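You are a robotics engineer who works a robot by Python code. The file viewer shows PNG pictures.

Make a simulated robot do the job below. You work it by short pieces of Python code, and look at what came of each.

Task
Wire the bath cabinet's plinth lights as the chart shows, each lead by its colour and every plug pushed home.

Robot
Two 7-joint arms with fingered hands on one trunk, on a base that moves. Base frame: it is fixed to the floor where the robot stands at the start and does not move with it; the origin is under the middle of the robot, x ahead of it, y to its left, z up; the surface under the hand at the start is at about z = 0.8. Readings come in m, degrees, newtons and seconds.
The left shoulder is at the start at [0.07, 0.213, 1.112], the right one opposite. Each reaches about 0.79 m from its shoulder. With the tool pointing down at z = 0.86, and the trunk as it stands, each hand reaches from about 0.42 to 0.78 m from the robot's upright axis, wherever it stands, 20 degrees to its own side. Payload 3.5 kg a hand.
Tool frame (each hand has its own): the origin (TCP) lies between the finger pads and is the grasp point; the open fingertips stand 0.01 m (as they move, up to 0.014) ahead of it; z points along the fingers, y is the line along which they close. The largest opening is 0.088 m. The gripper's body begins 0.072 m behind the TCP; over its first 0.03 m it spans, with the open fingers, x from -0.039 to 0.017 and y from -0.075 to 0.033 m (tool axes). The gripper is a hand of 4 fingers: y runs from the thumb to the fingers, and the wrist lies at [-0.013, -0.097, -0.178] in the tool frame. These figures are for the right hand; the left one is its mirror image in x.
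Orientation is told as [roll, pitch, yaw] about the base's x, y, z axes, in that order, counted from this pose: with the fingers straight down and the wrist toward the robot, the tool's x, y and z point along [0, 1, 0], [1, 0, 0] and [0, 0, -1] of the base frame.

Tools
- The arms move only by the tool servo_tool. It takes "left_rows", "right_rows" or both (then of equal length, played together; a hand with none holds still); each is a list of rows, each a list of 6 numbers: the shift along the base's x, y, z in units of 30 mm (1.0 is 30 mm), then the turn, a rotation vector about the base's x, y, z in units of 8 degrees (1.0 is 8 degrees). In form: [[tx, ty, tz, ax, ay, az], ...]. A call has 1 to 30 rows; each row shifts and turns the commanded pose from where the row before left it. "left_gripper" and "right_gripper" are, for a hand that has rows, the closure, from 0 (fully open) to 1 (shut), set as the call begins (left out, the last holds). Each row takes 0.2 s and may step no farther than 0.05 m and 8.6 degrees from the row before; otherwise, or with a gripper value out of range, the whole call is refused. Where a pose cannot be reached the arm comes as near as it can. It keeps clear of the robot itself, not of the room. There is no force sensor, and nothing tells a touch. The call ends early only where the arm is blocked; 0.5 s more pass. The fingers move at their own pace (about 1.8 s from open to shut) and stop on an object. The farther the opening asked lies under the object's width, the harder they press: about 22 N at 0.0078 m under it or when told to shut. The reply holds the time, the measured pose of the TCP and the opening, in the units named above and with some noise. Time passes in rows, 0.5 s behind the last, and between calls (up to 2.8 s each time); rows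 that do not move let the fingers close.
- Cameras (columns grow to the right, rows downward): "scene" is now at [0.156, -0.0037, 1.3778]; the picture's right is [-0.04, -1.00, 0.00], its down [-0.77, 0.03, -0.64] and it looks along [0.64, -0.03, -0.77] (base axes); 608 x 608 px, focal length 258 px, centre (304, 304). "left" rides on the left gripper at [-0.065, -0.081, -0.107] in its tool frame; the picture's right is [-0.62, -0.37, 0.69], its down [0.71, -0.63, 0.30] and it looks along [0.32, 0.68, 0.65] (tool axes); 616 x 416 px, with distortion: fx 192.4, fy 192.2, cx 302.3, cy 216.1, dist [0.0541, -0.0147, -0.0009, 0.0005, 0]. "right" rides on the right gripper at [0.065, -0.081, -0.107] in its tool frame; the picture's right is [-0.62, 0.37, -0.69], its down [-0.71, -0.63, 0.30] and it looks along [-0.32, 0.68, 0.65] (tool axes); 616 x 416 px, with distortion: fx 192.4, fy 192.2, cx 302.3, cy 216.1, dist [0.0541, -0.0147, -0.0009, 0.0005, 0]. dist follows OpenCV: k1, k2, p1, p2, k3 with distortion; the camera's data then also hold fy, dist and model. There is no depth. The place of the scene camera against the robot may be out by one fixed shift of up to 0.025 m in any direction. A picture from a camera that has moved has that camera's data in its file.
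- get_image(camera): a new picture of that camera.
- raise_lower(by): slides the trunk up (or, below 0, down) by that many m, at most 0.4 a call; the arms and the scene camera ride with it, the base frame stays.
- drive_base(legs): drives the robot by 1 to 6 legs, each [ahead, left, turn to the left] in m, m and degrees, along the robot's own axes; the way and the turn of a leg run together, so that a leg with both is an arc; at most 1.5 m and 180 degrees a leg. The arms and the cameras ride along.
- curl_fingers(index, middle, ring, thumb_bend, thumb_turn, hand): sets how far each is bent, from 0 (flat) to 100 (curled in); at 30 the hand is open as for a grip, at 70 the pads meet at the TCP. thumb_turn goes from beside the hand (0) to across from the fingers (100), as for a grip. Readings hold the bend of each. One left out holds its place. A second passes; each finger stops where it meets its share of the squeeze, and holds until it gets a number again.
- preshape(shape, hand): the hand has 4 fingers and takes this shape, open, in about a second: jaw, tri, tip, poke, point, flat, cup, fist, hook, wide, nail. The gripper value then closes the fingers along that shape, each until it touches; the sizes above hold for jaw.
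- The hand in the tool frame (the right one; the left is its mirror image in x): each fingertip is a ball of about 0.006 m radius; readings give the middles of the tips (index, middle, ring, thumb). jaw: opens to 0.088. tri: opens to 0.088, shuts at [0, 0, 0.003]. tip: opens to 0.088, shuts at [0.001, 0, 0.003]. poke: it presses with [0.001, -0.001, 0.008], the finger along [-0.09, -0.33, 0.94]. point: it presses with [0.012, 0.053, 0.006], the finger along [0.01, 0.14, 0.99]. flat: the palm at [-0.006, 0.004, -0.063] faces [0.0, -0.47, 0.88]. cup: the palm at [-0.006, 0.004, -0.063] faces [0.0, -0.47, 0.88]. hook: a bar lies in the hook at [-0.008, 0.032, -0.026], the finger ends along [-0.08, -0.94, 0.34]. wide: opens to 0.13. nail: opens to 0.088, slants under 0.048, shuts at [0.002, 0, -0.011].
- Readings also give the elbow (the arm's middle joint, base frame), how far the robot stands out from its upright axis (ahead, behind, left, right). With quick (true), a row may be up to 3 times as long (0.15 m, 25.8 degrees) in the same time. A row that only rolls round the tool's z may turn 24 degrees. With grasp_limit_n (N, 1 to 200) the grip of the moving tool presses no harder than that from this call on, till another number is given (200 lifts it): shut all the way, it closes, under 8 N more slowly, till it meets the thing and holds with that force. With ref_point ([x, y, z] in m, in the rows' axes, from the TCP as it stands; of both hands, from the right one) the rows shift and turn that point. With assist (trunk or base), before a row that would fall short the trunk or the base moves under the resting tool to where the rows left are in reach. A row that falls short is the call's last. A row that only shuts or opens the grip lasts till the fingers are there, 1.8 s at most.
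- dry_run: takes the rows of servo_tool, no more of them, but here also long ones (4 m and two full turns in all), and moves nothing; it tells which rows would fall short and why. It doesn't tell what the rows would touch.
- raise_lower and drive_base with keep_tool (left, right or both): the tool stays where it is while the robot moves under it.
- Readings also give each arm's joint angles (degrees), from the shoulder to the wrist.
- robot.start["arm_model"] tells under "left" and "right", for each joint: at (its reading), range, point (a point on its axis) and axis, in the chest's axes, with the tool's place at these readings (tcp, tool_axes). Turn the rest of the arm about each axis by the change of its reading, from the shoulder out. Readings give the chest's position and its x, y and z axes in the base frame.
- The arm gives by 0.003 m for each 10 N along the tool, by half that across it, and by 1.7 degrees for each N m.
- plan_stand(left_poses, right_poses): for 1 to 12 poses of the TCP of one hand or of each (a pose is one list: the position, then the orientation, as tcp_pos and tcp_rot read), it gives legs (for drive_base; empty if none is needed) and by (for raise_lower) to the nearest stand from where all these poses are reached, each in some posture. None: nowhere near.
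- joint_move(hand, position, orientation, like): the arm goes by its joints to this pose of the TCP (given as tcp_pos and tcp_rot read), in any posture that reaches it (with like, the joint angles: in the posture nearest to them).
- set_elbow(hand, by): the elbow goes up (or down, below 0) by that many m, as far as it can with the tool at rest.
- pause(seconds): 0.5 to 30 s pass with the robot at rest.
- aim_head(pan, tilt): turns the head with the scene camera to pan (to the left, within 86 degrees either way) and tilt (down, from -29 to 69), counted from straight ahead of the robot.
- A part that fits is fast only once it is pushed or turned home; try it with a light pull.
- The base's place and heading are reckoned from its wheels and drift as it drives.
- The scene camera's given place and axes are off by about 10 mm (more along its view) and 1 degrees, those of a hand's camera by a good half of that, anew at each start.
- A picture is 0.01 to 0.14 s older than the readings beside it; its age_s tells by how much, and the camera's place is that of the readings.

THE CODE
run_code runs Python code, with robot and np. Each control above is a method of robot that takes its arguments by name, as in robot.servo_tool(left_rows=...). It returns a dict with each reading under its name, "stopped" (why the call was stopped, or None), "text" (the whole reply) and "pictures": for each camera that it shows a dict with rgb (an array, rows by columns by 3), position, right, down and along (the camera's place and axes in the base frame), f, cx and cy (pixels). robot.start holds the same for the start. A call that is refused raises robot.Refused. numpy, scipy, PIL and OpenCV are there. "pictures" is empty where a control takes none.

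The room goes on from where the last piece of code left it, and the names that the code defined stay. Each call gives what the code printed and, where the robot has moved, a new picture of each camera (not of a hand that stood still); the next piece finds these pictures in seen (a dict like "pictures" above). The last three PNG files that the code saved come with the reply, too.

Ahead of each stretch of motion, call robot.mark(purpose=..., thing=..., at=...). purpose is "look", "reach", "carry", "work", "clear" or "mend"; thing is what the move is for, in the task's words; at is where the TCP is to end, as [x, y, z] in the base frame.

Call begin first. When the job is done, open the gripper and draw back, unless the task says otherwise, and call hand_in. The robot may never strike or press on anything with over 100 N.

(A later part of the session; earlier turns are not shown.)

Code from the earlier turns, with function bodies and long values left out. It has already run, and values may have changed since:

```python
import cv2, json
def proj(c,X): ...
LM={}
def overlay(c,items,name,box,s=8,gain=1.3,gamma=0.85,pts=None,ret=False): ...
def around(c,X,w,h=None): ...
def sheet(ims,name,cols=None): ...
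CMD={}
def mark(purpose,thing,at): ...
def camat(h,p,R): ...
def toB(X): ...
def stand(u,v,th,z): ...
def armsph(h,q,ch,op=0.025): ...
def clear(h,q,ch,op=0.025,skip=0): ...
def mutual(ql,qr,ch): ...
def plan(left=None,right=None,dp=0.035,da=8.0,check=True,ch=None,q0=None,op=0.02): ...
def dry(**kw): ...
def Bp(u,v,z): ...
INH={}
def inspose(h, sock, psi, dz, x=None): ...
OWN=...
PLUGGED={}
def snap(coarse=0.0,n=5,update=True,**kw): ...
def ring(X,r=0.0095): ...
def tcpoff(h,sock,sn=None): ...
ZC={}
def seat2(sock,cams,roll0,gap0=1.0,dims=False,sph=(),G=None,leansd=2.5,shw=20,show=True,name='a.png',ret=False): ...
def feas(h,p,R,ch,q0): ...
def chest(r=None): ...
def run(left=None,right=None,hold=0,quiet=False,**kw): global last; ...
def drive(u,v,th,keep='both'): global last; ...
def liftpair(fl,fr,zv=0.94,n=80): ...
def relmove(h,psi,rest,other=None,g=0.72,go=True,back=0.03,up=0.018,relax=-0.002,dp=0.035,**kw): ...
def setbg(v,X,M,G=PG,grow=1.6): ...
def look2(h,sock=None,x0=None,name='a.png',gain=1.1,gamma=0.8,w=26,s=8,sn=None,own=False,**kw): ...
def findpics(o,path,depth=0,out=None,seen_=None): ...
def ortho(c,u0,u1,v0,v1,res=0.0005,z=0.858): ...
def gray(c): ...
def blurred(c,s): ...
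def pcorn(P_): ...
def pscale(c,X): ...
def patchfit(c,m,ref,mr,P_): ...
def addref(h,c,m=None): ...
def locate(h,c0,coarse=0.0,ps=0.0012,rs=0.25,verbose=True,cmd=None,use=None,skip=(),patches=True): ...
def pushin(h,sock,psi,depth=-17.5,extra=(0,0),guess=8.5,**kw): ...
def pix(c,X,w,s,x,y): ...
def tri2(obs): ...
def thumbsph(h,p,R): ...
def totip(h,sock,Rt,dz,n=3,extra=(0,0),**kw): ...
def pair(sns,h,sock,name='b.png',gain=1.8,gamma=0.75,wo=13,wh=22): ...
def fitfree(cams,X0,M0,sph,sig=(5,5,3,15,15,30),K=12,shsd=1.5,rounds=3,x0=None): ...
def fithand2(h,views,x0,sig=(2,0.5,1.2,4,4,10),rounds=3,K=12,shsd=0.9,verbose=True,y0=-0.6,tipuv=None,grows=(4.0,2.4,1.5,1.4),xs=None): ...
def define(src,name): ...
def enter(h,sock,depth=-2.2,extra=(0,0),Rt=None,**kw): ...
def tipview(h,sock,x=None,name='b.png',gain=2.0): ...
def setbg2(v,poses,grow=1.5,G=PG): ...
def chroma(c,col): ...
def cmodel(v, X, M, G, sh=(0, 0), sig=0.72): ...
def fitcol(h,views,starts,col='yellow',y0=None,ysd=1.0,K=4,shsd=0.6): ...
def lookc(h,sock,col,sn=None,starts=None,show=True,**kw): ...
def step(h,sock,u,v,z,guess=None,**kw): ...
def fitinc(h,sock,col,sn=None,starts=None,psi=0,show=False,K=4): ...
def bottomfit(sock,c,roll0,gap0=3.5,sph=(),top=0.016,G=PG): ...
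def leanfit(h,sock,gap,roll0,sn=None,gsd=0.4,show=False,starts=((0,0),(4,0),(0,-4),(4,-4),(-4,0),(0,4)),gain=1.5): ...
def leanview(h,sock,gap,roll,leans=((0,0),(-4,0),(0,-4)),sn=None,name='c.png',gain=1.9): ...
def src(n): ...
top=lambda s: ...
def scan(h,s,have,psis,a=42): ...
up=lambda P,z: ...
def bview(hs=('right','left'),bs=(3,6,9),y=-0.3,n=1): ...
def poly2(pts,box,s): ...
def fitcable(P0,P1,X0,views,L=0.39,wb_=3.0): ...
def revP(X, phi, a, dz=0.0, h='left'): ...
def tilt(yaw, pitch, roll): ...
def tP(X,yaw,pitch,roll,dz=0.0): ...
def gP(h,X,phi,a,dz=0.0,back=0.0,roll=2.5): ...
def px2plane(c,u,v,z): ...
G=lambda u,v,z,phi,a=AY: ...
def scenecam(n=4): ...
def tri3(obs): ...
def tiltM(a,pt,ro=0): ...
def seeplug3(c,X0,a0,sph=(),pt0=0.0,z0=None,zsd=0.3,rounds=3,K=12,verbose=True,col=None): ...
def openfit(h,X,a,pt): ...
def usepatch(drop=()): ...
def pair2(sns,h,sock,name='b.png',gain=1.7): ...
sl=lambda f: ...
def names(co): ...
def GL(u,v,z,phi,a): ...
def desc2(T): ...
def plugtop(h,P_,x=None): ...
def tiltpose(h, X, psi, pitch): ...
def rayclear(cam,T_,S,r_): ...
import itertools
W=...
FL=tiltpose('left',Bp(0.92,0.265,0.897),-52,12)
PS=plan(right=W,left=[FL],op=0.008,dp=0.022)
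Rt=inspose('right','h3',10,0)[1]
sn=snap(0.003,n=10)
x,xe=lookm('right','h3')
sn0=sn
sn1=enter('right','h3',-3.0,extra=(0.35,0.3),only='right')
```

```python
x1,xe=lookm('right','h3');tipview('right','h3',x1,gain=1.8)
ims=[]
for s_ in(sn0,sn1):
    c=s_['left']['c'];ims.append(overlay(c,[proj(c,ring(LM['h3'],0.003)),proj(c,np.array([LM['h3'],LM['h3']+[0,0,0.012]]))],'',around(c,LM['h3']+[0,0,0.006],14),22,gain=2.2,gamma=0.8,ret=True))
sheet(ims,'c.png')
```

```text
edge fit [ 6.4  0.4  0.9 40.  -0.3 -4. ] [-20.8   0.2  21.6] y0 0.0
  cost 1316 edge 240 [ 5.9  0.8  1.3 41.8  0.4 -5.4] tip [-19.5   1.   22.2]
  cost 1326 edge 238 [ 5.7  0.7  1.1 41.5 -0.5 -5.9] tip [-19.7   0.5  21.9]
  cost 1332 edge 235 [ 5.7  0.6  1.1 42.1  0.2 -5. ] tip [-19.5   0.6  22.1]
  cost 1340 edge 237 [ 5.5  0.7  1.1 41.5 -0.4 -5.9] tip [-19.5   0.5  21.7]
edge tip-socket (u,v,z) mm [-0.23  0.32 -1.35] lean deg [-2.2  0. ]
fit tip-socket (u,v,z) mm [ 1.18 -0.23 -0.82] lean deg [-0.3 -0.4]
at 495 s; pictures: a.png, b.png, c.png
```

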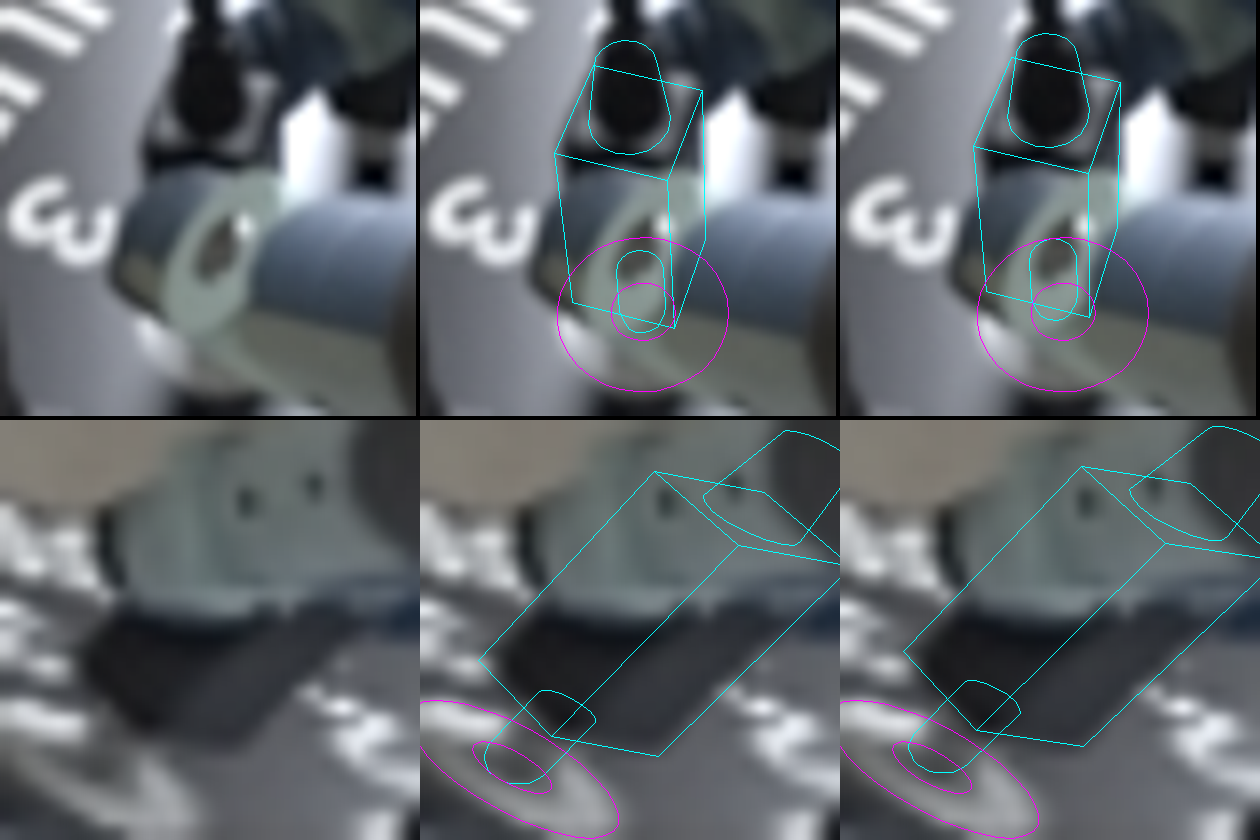

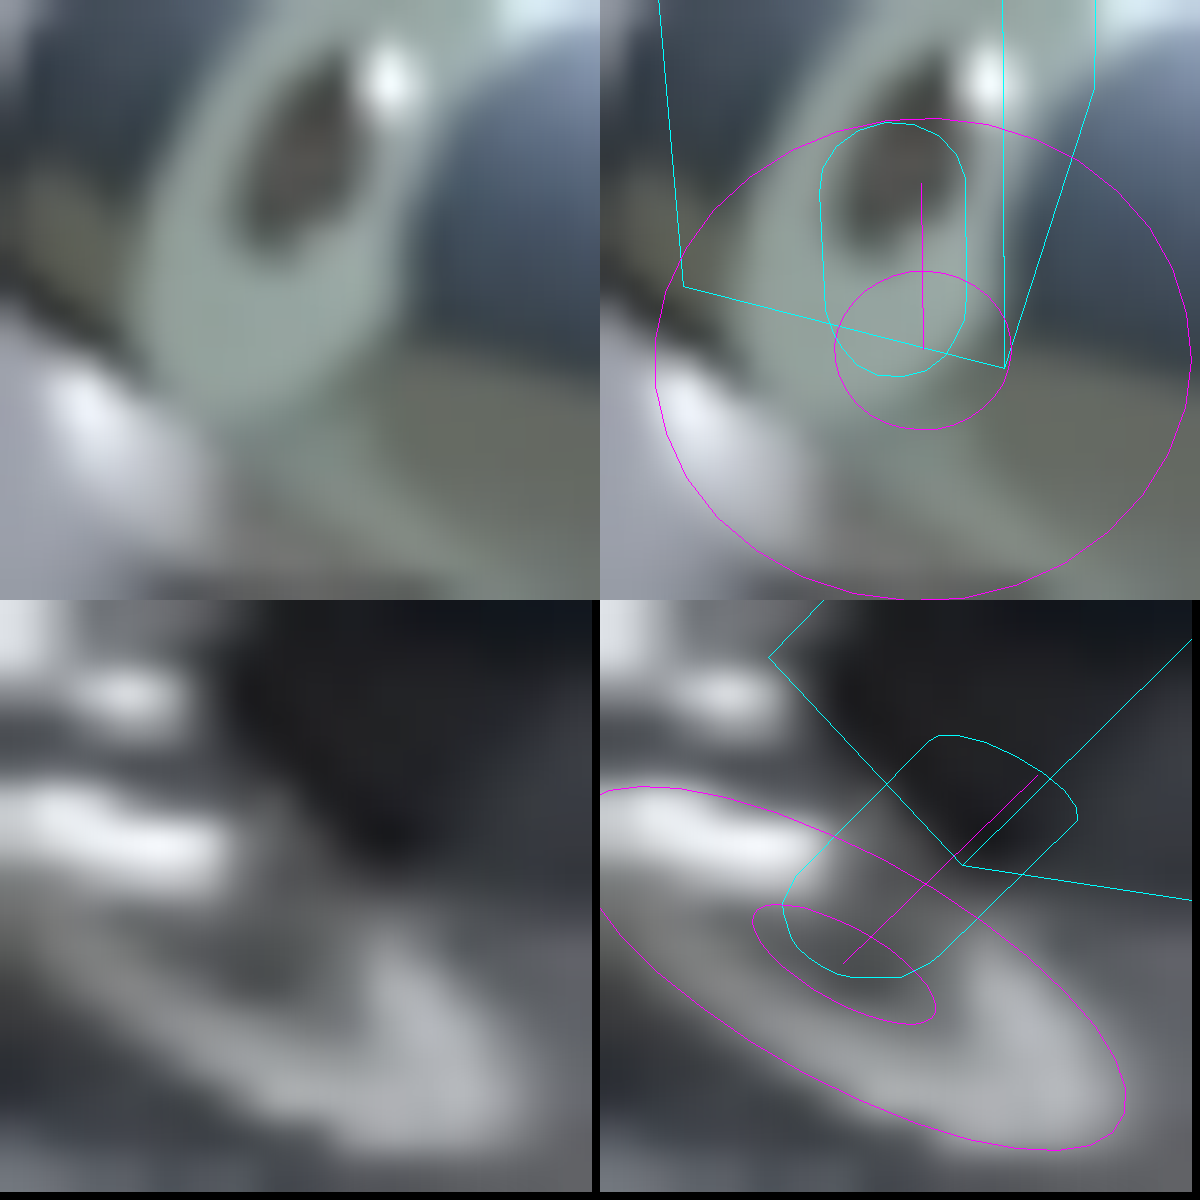

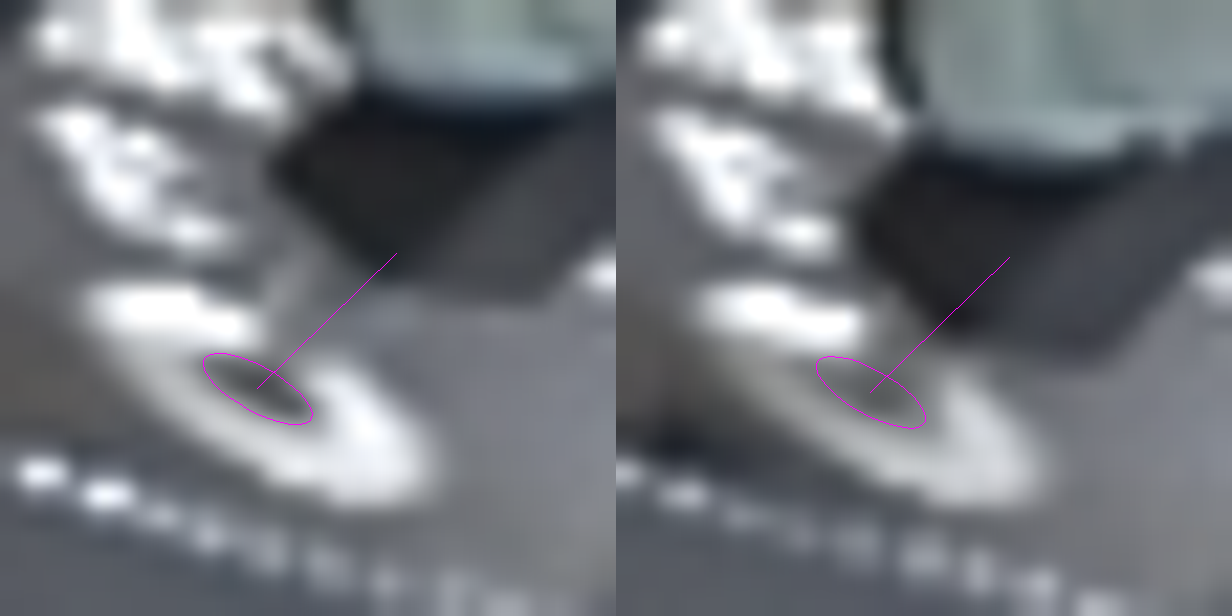

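```python
CMD['right']=(CMD['right'][0],CMD['right'][1])
sn2=step('right','h3',-0.3,0.3,-3.8,only='right',right_gripper=1,grasp_limit_n=16)
pair2([sn1,sn2],'right','h3')
```

```text
t 496.3
cmd tcp [-3.1  0.6 23.1] true [-2.4  1.7 26.2] lag [0.7 1.1 3.1] 3 marks [[1.7, 8.4, 2.7], [-0.9, -9.4, 2.8]] t 496.3
at 496 s; pictures: scene, b.png
```

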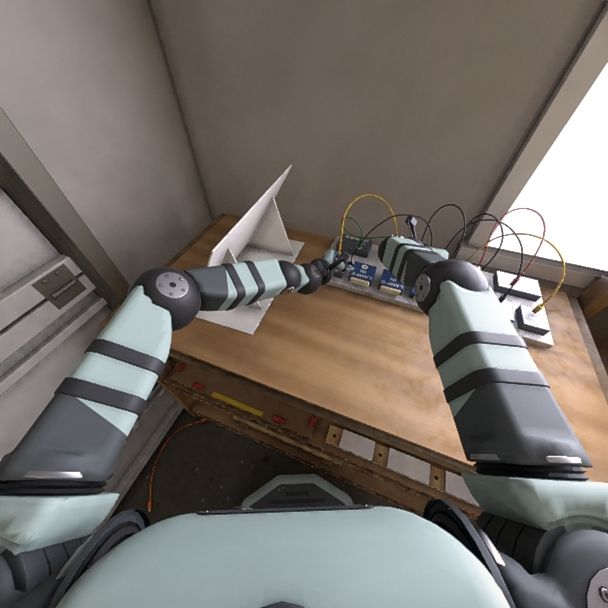

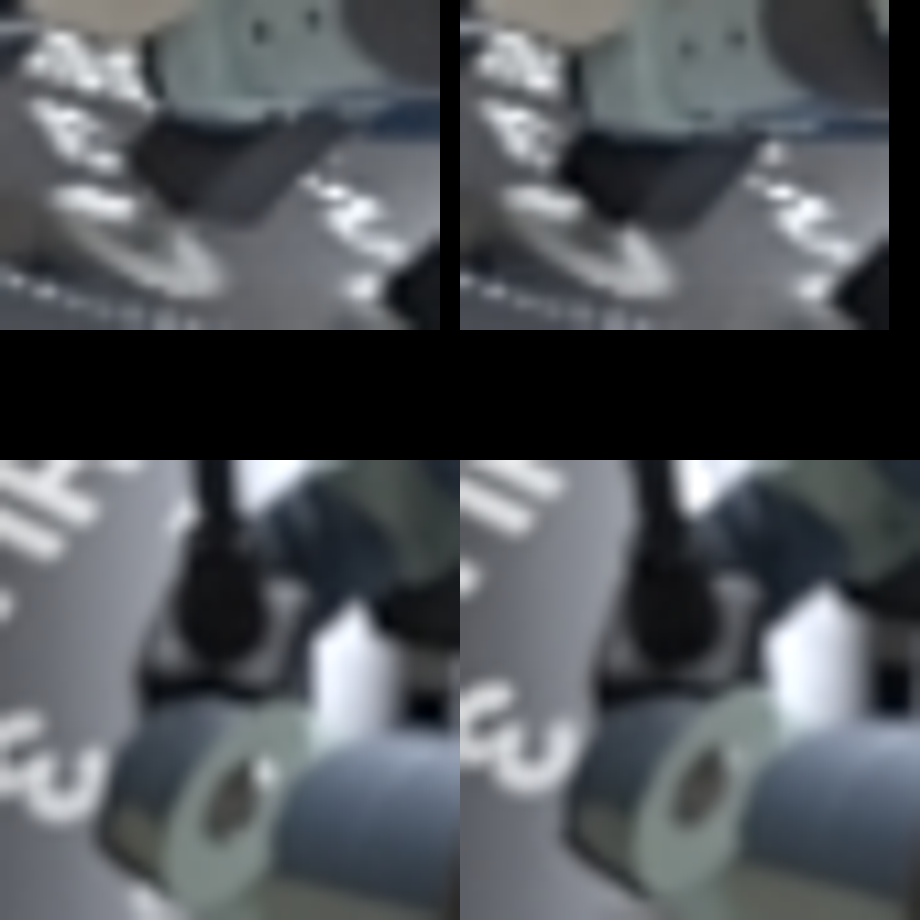

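```python
sn2=snap(0.002,n=12)
print(tcpoff('right','h3'),ZC['right'])
x2,xe=lookm('right','h3')
leanview('right','h3',6.0,100,leans=((0,0),(4,0),(0,4)))
```

```text
left loc d [ 0.  -0.   0.1] [0.01 0.05 0.01] sd [0.39 0.17 0.43] E D et dt cot cit cin+1 dn-1 dn+1 en-1 dimmerc rms 0.17
right loc d [0. 0. 0.] [0.01 0.01 0.  ] sd [0.25 0.29 0.46] Co h3t hubn-1 rms 0.06
[-2.4  1.7 26.2] [-3.149   0.5747 23.0866]
edge fit [ 6.   0.7  1.3 37.2  0.8 -3.1] [-21.1   1.1  20.6] y0 -0.5
  cost 1292 edge 241 [ 5.9  0.1  1.3 39.9  0.8 -5.5] tip [-20.2   0.5  21.6]
  cost 1299 edge 242 [ 5.8  0.2  1.4 39.8  0.9 -5.8] tip [-20.1   0.6  21.6]
  cost 1347 edge 241 [ 5.4  0.3  1.4 40.   1.2 -6.2] tip [-19.7   0.8  21.3]
  cost 1375 edge 241 [ 5.4  0.2  1.4 39.8  0.9 -6.1] tip [-19.8   0.7  21.2]
edge tip-socket (u,v,z) mm [-1.07  0.87 -3.26] lean deg [-4.7 -1.5]
fit tip-socket (u,v,z) mm [ 0.13  1.74 -3.23] lean deg [-2.1 -1.1]
at 496 s; pictures: a.png, c.png
```

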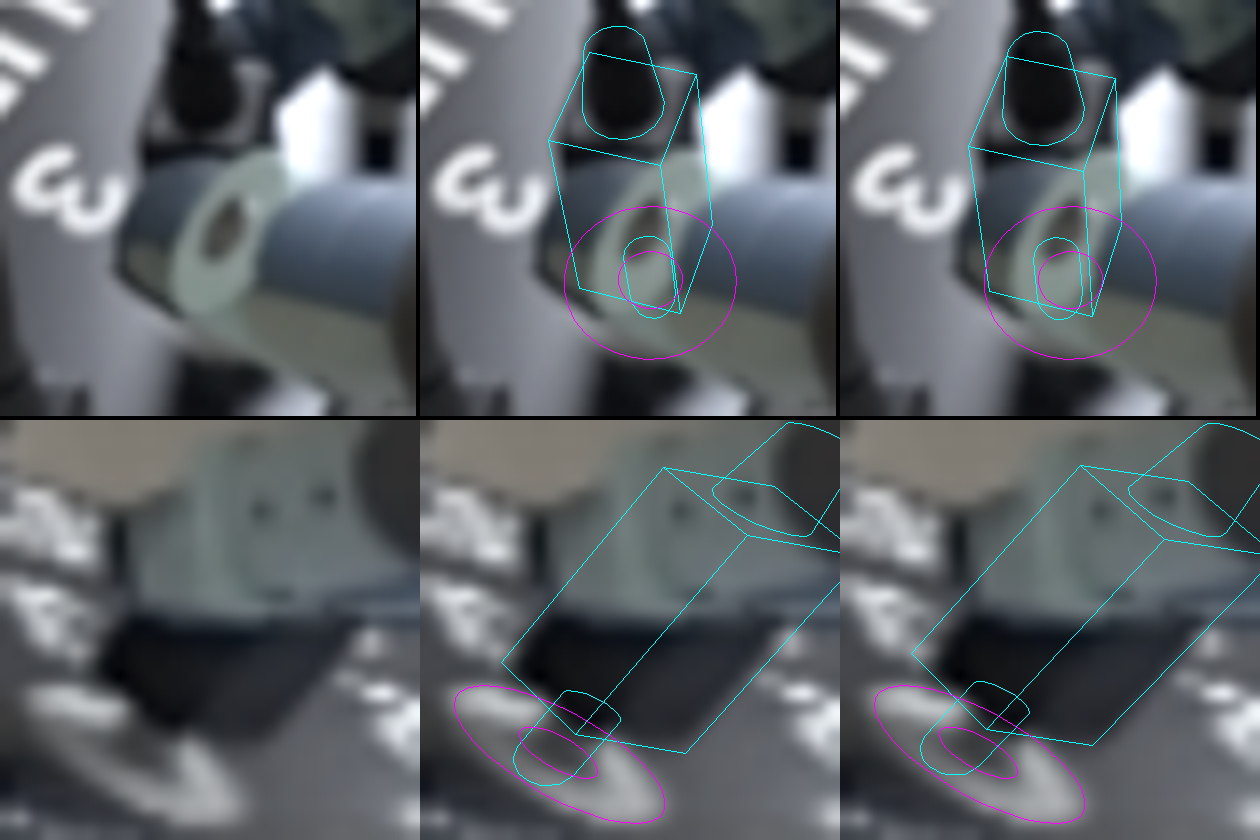

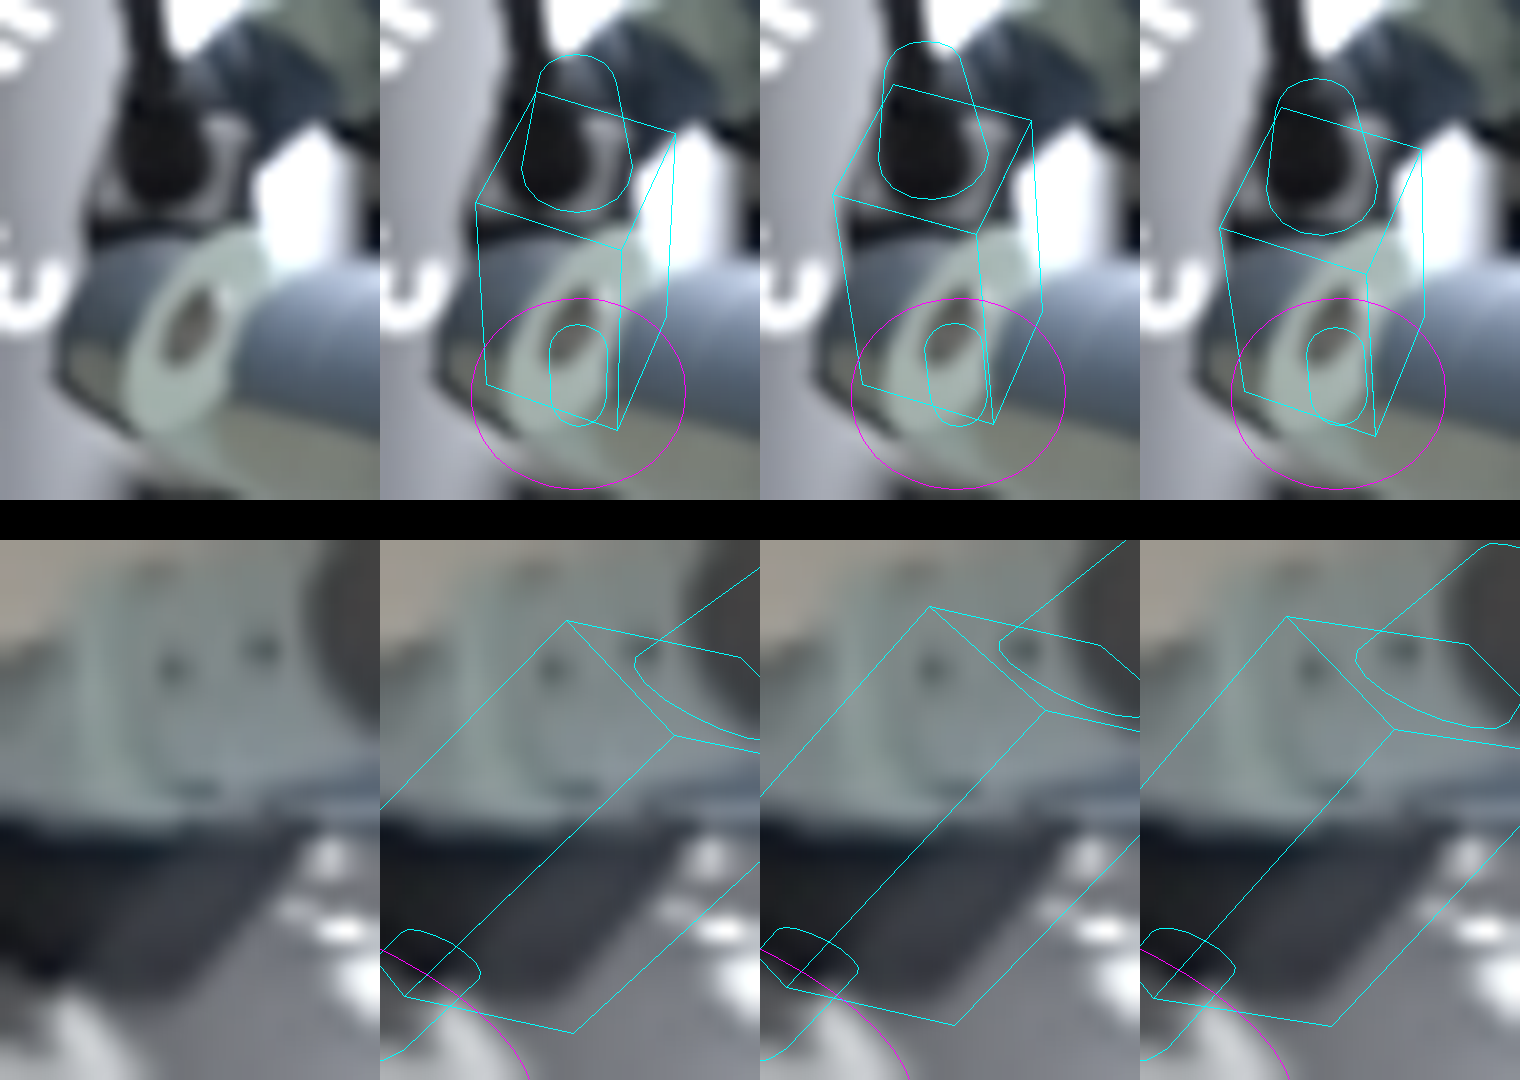

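```python
sn3=stroke('right','h3',-1.6,-0.4,-12.5,guess=-7)
pair2([sn2,sn3],'right','h3')
leanview('right','h3',1.0,100,leans=((0,0),(3,0),(0,3)))
```

```text
t 497.6
cmd tcp [-4.7  0.2 10.6] true [-3.3  0.  19.4] lag [ 1.4 -0.2  8.8] 4 marks [[1.7, 8.4, 2.7], [-0.4, -10.5, 1.8]] t 497.6
at 498 s; pictures: scene, right, b.png, c.png
```

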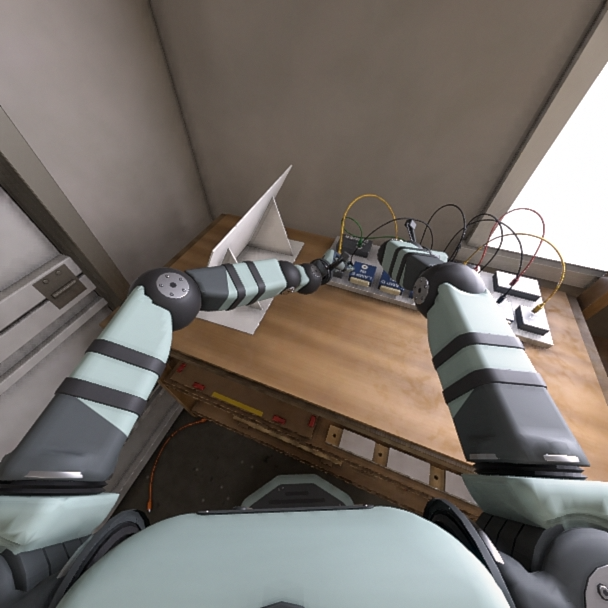

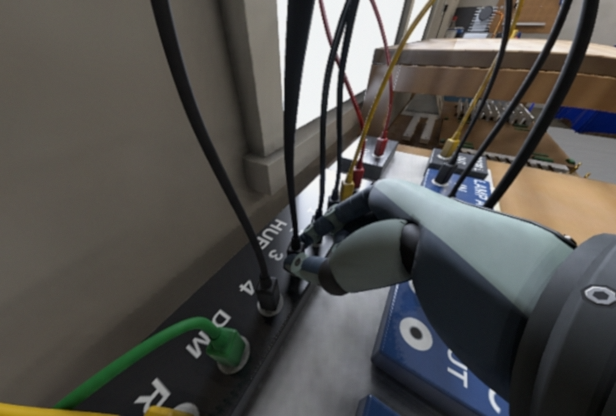

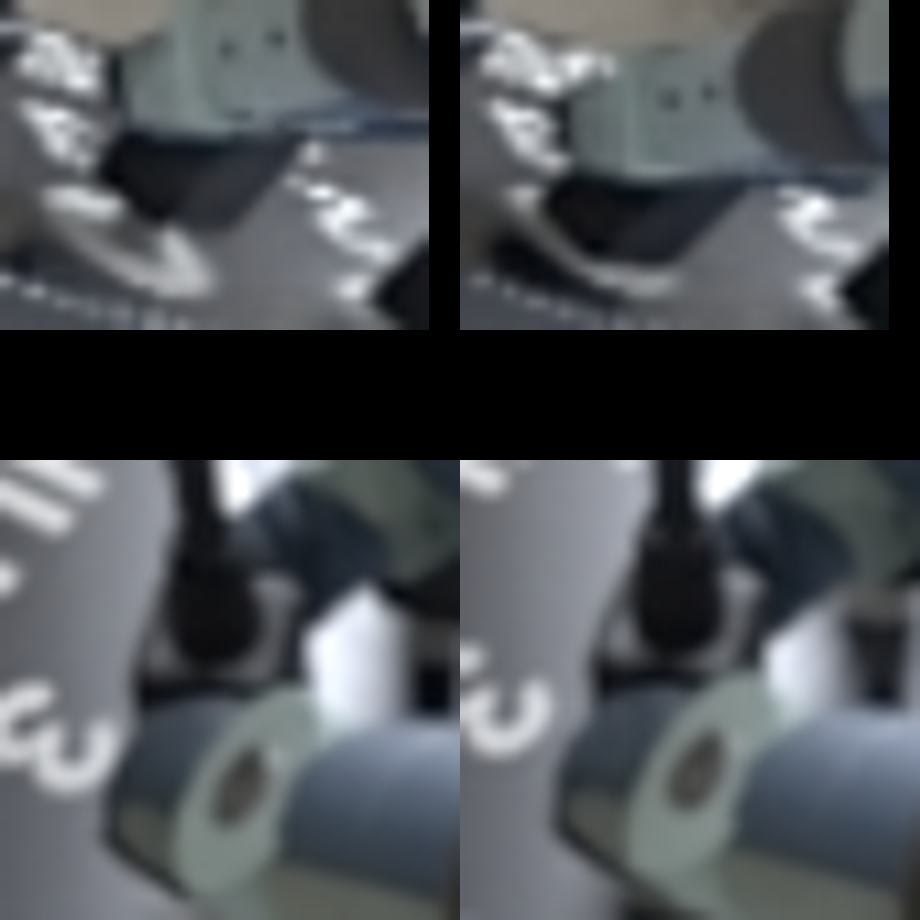

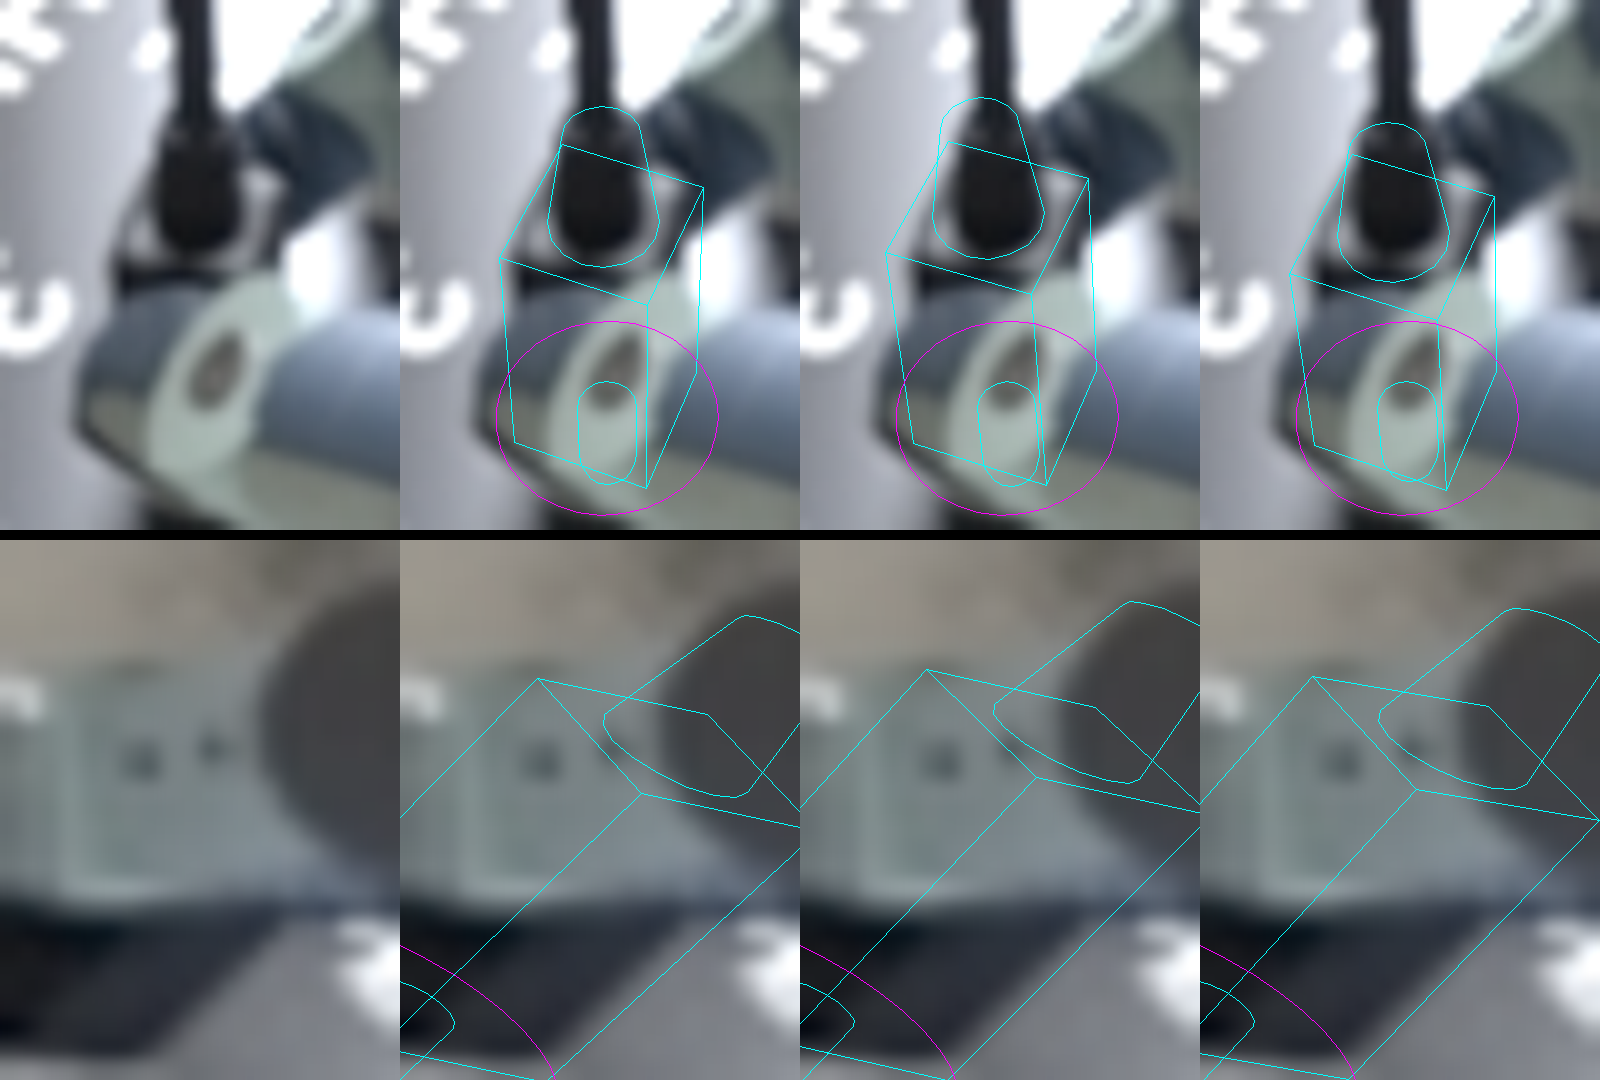

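```python
sn4=step('right','h3',1.2,0,12.5,guess=1.0,only='right')
pair2([sn3,sn4],'right','h3')
```

```text
t 498.6
cmd tcp [-3.5  0.2 23.1] true [-3.2 -0.1 21.5] lag [ 0.3 -0.3 -1.6] 5 marks [[0.8, 7.8, 3.0], [-0.7, -10.1, 1.2]] t 498.6
at 499 s; pictures: scene, b.png
```

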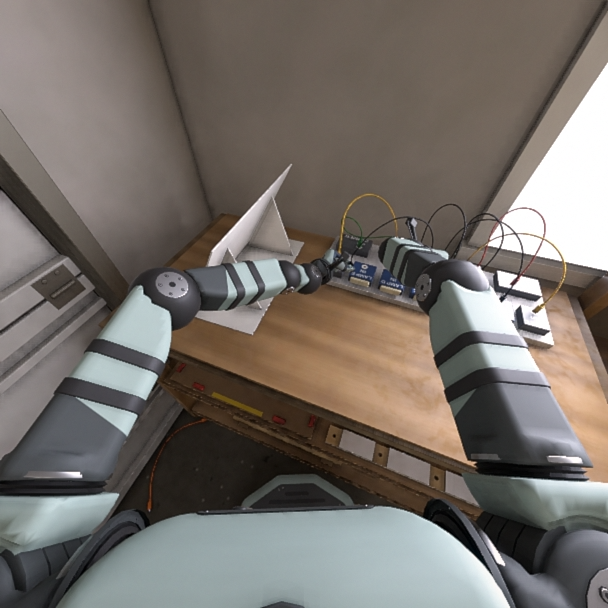

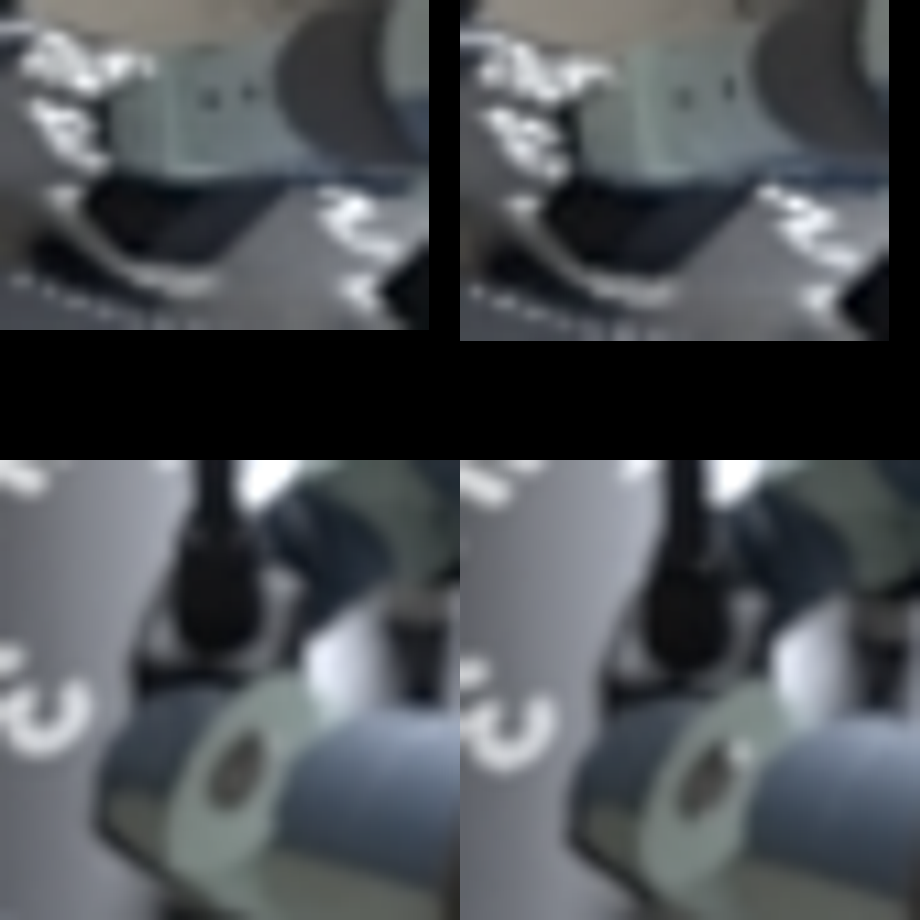

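```python
PLUGGED['h3']='black'
scan('left','D',[],range(-80,10,5))
insgrid('left','D',[-35,-50,-65],np.arange(0.03,0.2,0.04),range(-10,30,5),q0=last['left_joint angles'])
```

```text
left D [] a 42 -80:58yR2 -75:60yR2 -70:61yR2 -65:63yR2 -60:65yR2 -55:67yR2 -50:69yR0 -45:70yR0 -40:70yR0 -35:71yR0 -30:72yR0 -25:66Ci11 -20:58Ci11 -15:49Ci11 -10:41Ci11 -5:33Ci11 0:25Ci11 5:17Ci11
left D psis [-35, -50, -65]
     th           -10            -5             0             5            10            15            20            25
v  0.03 |  41  52  56 |  38  45  50 |  32  39  41 |  24  30  32 |  15  21  22 |   3  10   . |   .   .   . |   .   .   .
v  0.07 |  36  48  52 |  34  41  45 |  26  33  37 |  18  25  27 |   7  15  17 |   .   3   . |   .   .   . |   .   .   .
v  0.11 |  35  41  46 |  28  36  40 |  20  28  31 |  10  19  22 |   3   8  10 |   .   .   . |   .   .   . |   .   .   .
v  0.15 |  29  37  42 |  21  30  34 |  12  21  25 |   3  11  15 |   .   3   . |   .   .   . |   .   .   . |   .   .   .
v  0.19 |  22  31  37 |  13  23  28 |   4  13  19 |   .   3   7 |   .   .   . |   .   .   . |   .   .   . |   .   .   .
at 499 s; pictures: none, as the robot has not moved
```

```python
goal=(0.238,0.10,5,1.097);chg=stand(*goal)
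PLh=inspose('left','D',-50,0.0045);ok,qlh,m_=feas('left',*PLh,chg,np.array(last['left_joint angles']));print(ok,qlh.round(0),m_)
S1,r1=handsph2('left',*PLh,0.008);S2,r2=armsph('left',qlh,chg,0.008);S=np.vstack([S1,S2[-16:]]);rr=np.r_[r1,r2[-16:]]
Sp=np.array([LM[k]+[0,0,z] for k in('Ci',) for z in(0.005,0.015,0.025)]);S=np.vstack([S,Sp]);rr=np.r_[rr,np.full(len(Sp),0.007)]
mk=np.ones((416,616),np.uint8);cv2.fillPoly(mk,[np.array(OWN['right'],np.int32)],0)
res=[];qr0=np.array(last['right_joint angles']);ch0=chest()
for u,v,z,ps,pt in itertools.product((0.87,0.90,0.92),(-0.06,-0.02,0.02,0.05),(0.885,0.91),(20,35,50,65,80),(0,15,30)):
    PR_=tiltpose('right',Bp(u,v,z),ps,pt);cam=camat('right',*PR_);px=proj(cam,LM['D'])
    if not(30<px[0]<285 and 30<px[1]<385): continue
    vis=rayclear(cam,LM['D']+[0,0,0.006],S,rr).min()
    if vis<0.003: continue
    cc=cabclear('right',*PR_,op=0.02)[0]
    if cc<0.025: continue
    ok,q1,m1=feas('right',*PR_,ch0,qr0)
    if not ok: continue
    ok,q2,m2=feas('right',*PR_,chg,q1)
    if not ok: continue
    res.append((round(float(np.linalg.norm(cam['position']-LM['D'])),3),round(vis,3),(u,v,z,ps,pt),round(m1),round(m2),mutual(qlh,q2,chg),clear('right',q2,chg)[:2],cc,px.round(0),toB(cam['position']).round(2)))
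res.sort(key=lambda r:r[0])
for r_ in [r_ for r_ in res if r_[5]>0.025 and r_[6][0]>0.02 and min(r_[3:5])>5][:24]: print(r_)
```

```text
True [97. -1. 55. 49. 28. 16. 19.] 20.360560277970084
(0.218, np.float64(0.009), (0.92, 0.02, 0.885, 20, 15), 24, 10, 0.042, (0.027, 'mods'), 0.052, array([127., 369.]), array([0.83, 0.07, 1.  ]))
(0.219, np.float64(0.007), (0.92, 0.02, 0.885, 35, 0), 31, 28, 0.032, (0.027, 'mods'), 0.046, array([117., 299.]), array([0.85, 0.07, 1.01]))
(0.219, np.float64(0.011), (0.92, 0.05, 0.885, 20, 30), 6, 7, 0.033, (0.026, 'mods'), 0.047, array([195., 346.]), array([0.8 , 0.09, 0.98]))
(0.222, np.float64(0.007), (0.92, 0.05, 0.885, 50, 0), 31, 37, 0.036, (0.027, 'mods'), 0.038, array([183., 251.]), array([0.84, 0.08, 1.01]))
(0.224, np.float64(0.008), (0.9, 0.05, 0.885, 35, 0), 27, 21, 0.029, (0.031, 'mods'), 0.06, array([159., 262.]), array([0.83, 0.1 , 1.01]))
(0.224, np.float64(0.009), (0.92, 0.05, 0.885, 35, 15), 29, 25, 0.047, (0.027, 'mods'), 0.042, array([184., 297.]), array([0.82, 0.08, 1.  ]))
(0.227, np.float64(0.012), (0.92, 0.02, 0.885, 20, 30), 6, 8, 0.062, (0.026, 'mods'), 0.053, array([159., 385.]), array([0.8 , 0.06, 0.98]))
(0.232, np.float64(0.01), (0.9, 0.02, 0.885, 20, 15), 17, 10, 0.05, (0.033, 'mods'), 0.07, array([123., 350.]), array([0.81, 0.07, 1.  ]))
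(0.232, np.float64(0.008), (0.9, 0.02, 0.885, 35, 0), 26, 21, 0.048, (0.031, 'mods'), 0.064, array([117., 279.]), array([0.83, 0.07, 1.01]))
(0.233, np.float64(0.008), (0.92, 0.02, 0.885, 50, 0), 31, 42, 0.056, (0.027, 'mods'), 0.042, array([145., 259.]), array([0.84, 0.05, 1.01]))
(0.233, np.float64(0.008), (0.92, 0.05, 0.885, 65, 0), 31, 43, 0.055, (0.027, 'mods'), 0.036, array([205., 230.]), array([0.83, 0.05, 1.01]))
(0.234, np.float64(0.012), (0.92, 0.05, 0.885, 35, 30), 22, 28, 0.068, (0.026, 'mods'), 0.043, array([207., 314.]), array([0.8 , 0.06, 0.98]))
(0.235, np.float64(0.005), (0.9, 0.02, 0.91, 20, 0), 28, 9, 0.031, (0.056, 'mods'), 0.071, array([109., 342.]), array([0.84, 0.08, 1.04]))
(0.235, np.float64(0.01), (0.92, 0.02, 0.885, 35, 15), 28, 19, 0.067, (0.027, 'mods'), 0.048, array([148., 319.]), array([0.82, 0.05, 1.  ]))
(0.235, np.float64(0.007), (0.92, 0.02, 0.91, 20, 15), 25, 12, 0.042, (0.052, 'mods'), 0.054, array([151., 380.]), array([0.83, 0.07, 1.02]))
(0.236, np.float64(0.008), (0.9, 0.05, 0.885, 50, 0), 26, 42, 0.052, (0.029, 'mods'), 0.058, array([185., 236.]), array([0.82, 0.08, 1.01]))
(0.236, np.float64(0.008), (0.92, -0.02, 0.885, 35, 0), 30, 35, 0.064, (0.027, 'mods'), 0.042, array([ 43., 331.]), array([0.85, 0.03, 1.01]))
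(0.236, np.float64(0.01), (0.92, 0.05, 0.885, 50, 15), 30, 34, 0.07, (0.027, 'mods'), 0.039, array([202., 270.]), array([0.82, 0.05, 1.  ]))
(0.237, np.float64(0.005), (0.92, 0.02, 0.91, 35, 0), 29, 21, 0.038, (0.052, 'mods'), 0.048, array([135., 312.]), array([0.85, 0.07, 1.04]))
(0.238, np.float64(0.009), (0.87, 0.02, 0.885, 20, 0), 23, 10, 0.04, (0.054, 'mods'), 0.097, array([ 76., 302.]), array([0.81, 0.08, 1.01]))
(0.239, np.float64(0.01), (0.9, 0.05, 0.885, 35, 15), 25, 23, 0.05, (0.031, 'mods'), 0.062, array([183., 283.]), array([0.8 , 0.08, 1.  ]))
(0.24, np.float64(0.007), (0.92, 0.05, 0.91, 35, 15), 27, 28, 0.051, (0.052, 'mods'), 0.045, array([199., 310.]), array([0.82, 0.08, 1.02]))
(0.24, np.float64(0.005), (0.92, 0.05, 0.91, 50, 0), 29, 33, 0.041, (0.052, 'mods'), 0.04, array([192., 265.]), array([0.84, 0.08, 1.04]))
(0.241, np.float64(0.008), (0.9, 0.05, 0.91, 20, 15), 19, 9, 0.026, (0.056, 'mods'), 0.068, array([181., 329.]), array([0.81, 0.1 , 1.02]))
at 499 s; pictures: none, as the robot has not moved
```

```python
OB=tiltpose('right',Bp(0.91,0.03,0.89),42,0)
rest=[inspose('right',Bp(1.0,0.074,0.858),10,0.018),inspose('right',Bp(0.945,0.068,0.858),16,0.018),OB]
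PS=relmove('right',10,rest,g=0.8,go=False,back=0.03,up=0.016)
print([cabclear('right',*P_,op=0.019) for P_ in PS['right']])
```

```text
right rows 9 ikerr [0.    0.005] clear (0.018, 'mods', 7, 1) end (0.047, 'mods', 2) q [138, 25, -3, 117, 20, 41, 65] min [99, 4, -3, 41, 20, -7, 65] max [138, 25, 15, 117, 59, 41, 102]
right cables (-0.01, 'Ci', 8, 2)
mutual (0.021, 3)
every row is in reach
[(0.003, 'A', 2), (0.002, 'A', 2), (0.002, 'A', 2), (-0.004, 'Ci', 9), (-0.01, 'Ci', 8), (0.004, 'Ci', 4), (0.019, 'Ci', 2), (0.037, 'Ci', 0), (0.046, 'Ci', 0), (0.05, 'Ci', 0), (0.052, 'Ci', 0), (0.052, 'Ci', 0)]
at 499 s; pictures: scene
```

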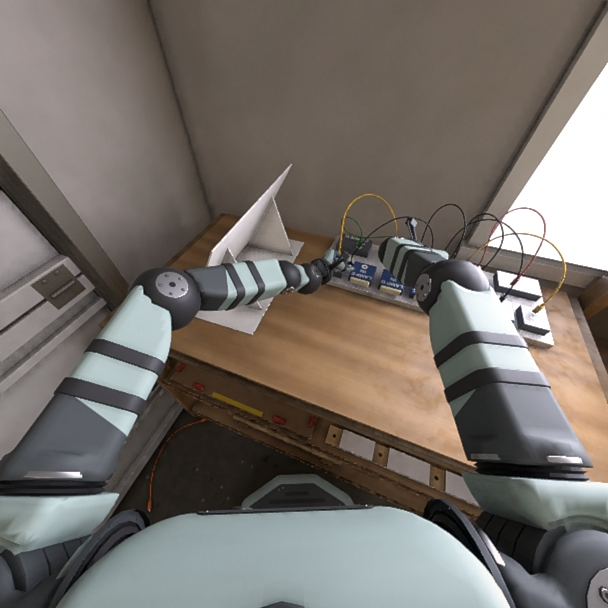

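```python
rest=[inspose('right',Bp(1.015,0.079,0.858),7,0.018),inspose('right',Bp(0.95,0.074,0.858),14,0.018),OB]
PS=relmove('right',-2,rest,g=0.8,go=False,back=0.022,up=0.014,dp=0.028)
print([cabclear('right',*P_,op=0.019) for P_ in PS['right']])
```

```text
right rows 10 ikerr [0.    0.004] clear (0.019, 'mods', 7, 1) end (0.047, 'mods', 2) q [138, 26, -3, 117, 20, 41, 64] min [99, 3, -3, 41, 20, -7, 64] max [138, 26, 16, 117, 61, 41, 103]
right cables (0.0, 'Ci', 8, 2)
mutual (0.005, 3)
every row is in reach
[(0.003, 'A', 2), (0.002, 'A', 2), (0.002, 'A', 2), (-0.0, 'Ci', 9), (0.0, 'Ci', 8), (0.008, 'Ci', 4), (0.016, 'Ci', 2), (0.033, 'Ci', 0), (0.043, 'Ci', 0), (0.048, 'Ci', 0), (0.051, 'Ci', 0), (0.052, 'Ci', 0), (0.052, 'Ci', 0)]
at 499 s; pictures: scene
```

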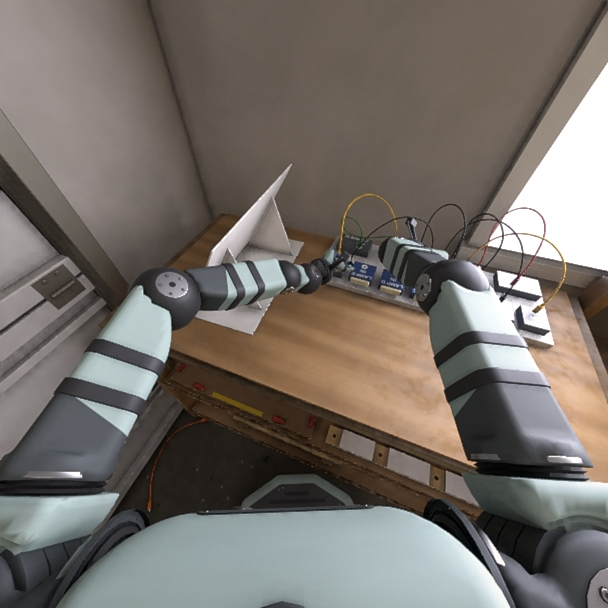

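```python
rest=[inspose('right',Bp(1.018,0.082,0.858),10,0.018),inspose('right',Bp(0.95,0.074,0.858),16,0.018),OB]
mark('clear','black plug in HUB 3',OB[0])
PS=relmove('right',-6,rest,g=0.8,go=True,back=0.022,up=0.014,dp=0.028,only='right')
sn=snap(0.004,n=8)
for r0 in(100,):
    seat2('h3',[sn['right']['c'],sn['left']['c']],r0,name='a.png')
```

```text
right rows 9 ikerr [0.    0.005] clear (0.019, 'mods', 7, 1) end (0.047, 'mods', 2) q [138, 25, -3, 117, 20, 41, 65] min [99, 4, -3, 41, 20, -7, 65] max [138, 25, 15, 117, 59, 41, 102]
right cables (-0.0, 'Ci', 9, 1)
mutual (0.013, 2)
every row is in reach
left cmd B [0.9201 0.2693 0.9014] read-cmd [-0.2  0.5  0.2] rot [-0.  -0.1 -0. ] tips [[-1.1, 7.6, 3.1], [0.6, -11.8, 1.8]] q [96, -3, 56, 62, 8, 19, 15]
right cmd B [0.9073 0.0284 0.8984] read-cmd [0.1 1.1 2.7] rot [-0.2 -0.1 -0.1] tips [[0.1, 15.3, 2.5], [-0.7, -15.8, 2.6]] q [139, 28, -1, 117, 22, 41, 63]
t 501.8
left loc d [-0.4 -0.2  0.3] [ 0.02 -0.06 -0.  ] sd [0.37 0.3  0.52] E et dt dn+1 en-1 dimmern+1 dimmerm rms 0.02
right loc d [0.1 0.5 1.7] [ 0.03  0.03 -0.03] sd [0.48 0.31 0.65] cot cit dimmert cin+1 dn-1 dn+1 en-1 dimmern-1 rms 0.11
h3 gap 1.44 lean u -1.0 v -0.4 roll 99 sd [0.07 0.23 0.13] shift [-0.02  0.06  0.7   0.09  0.1   0.66] {} cost 1288
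at 502 s; pictures: scene, right, a.png
```

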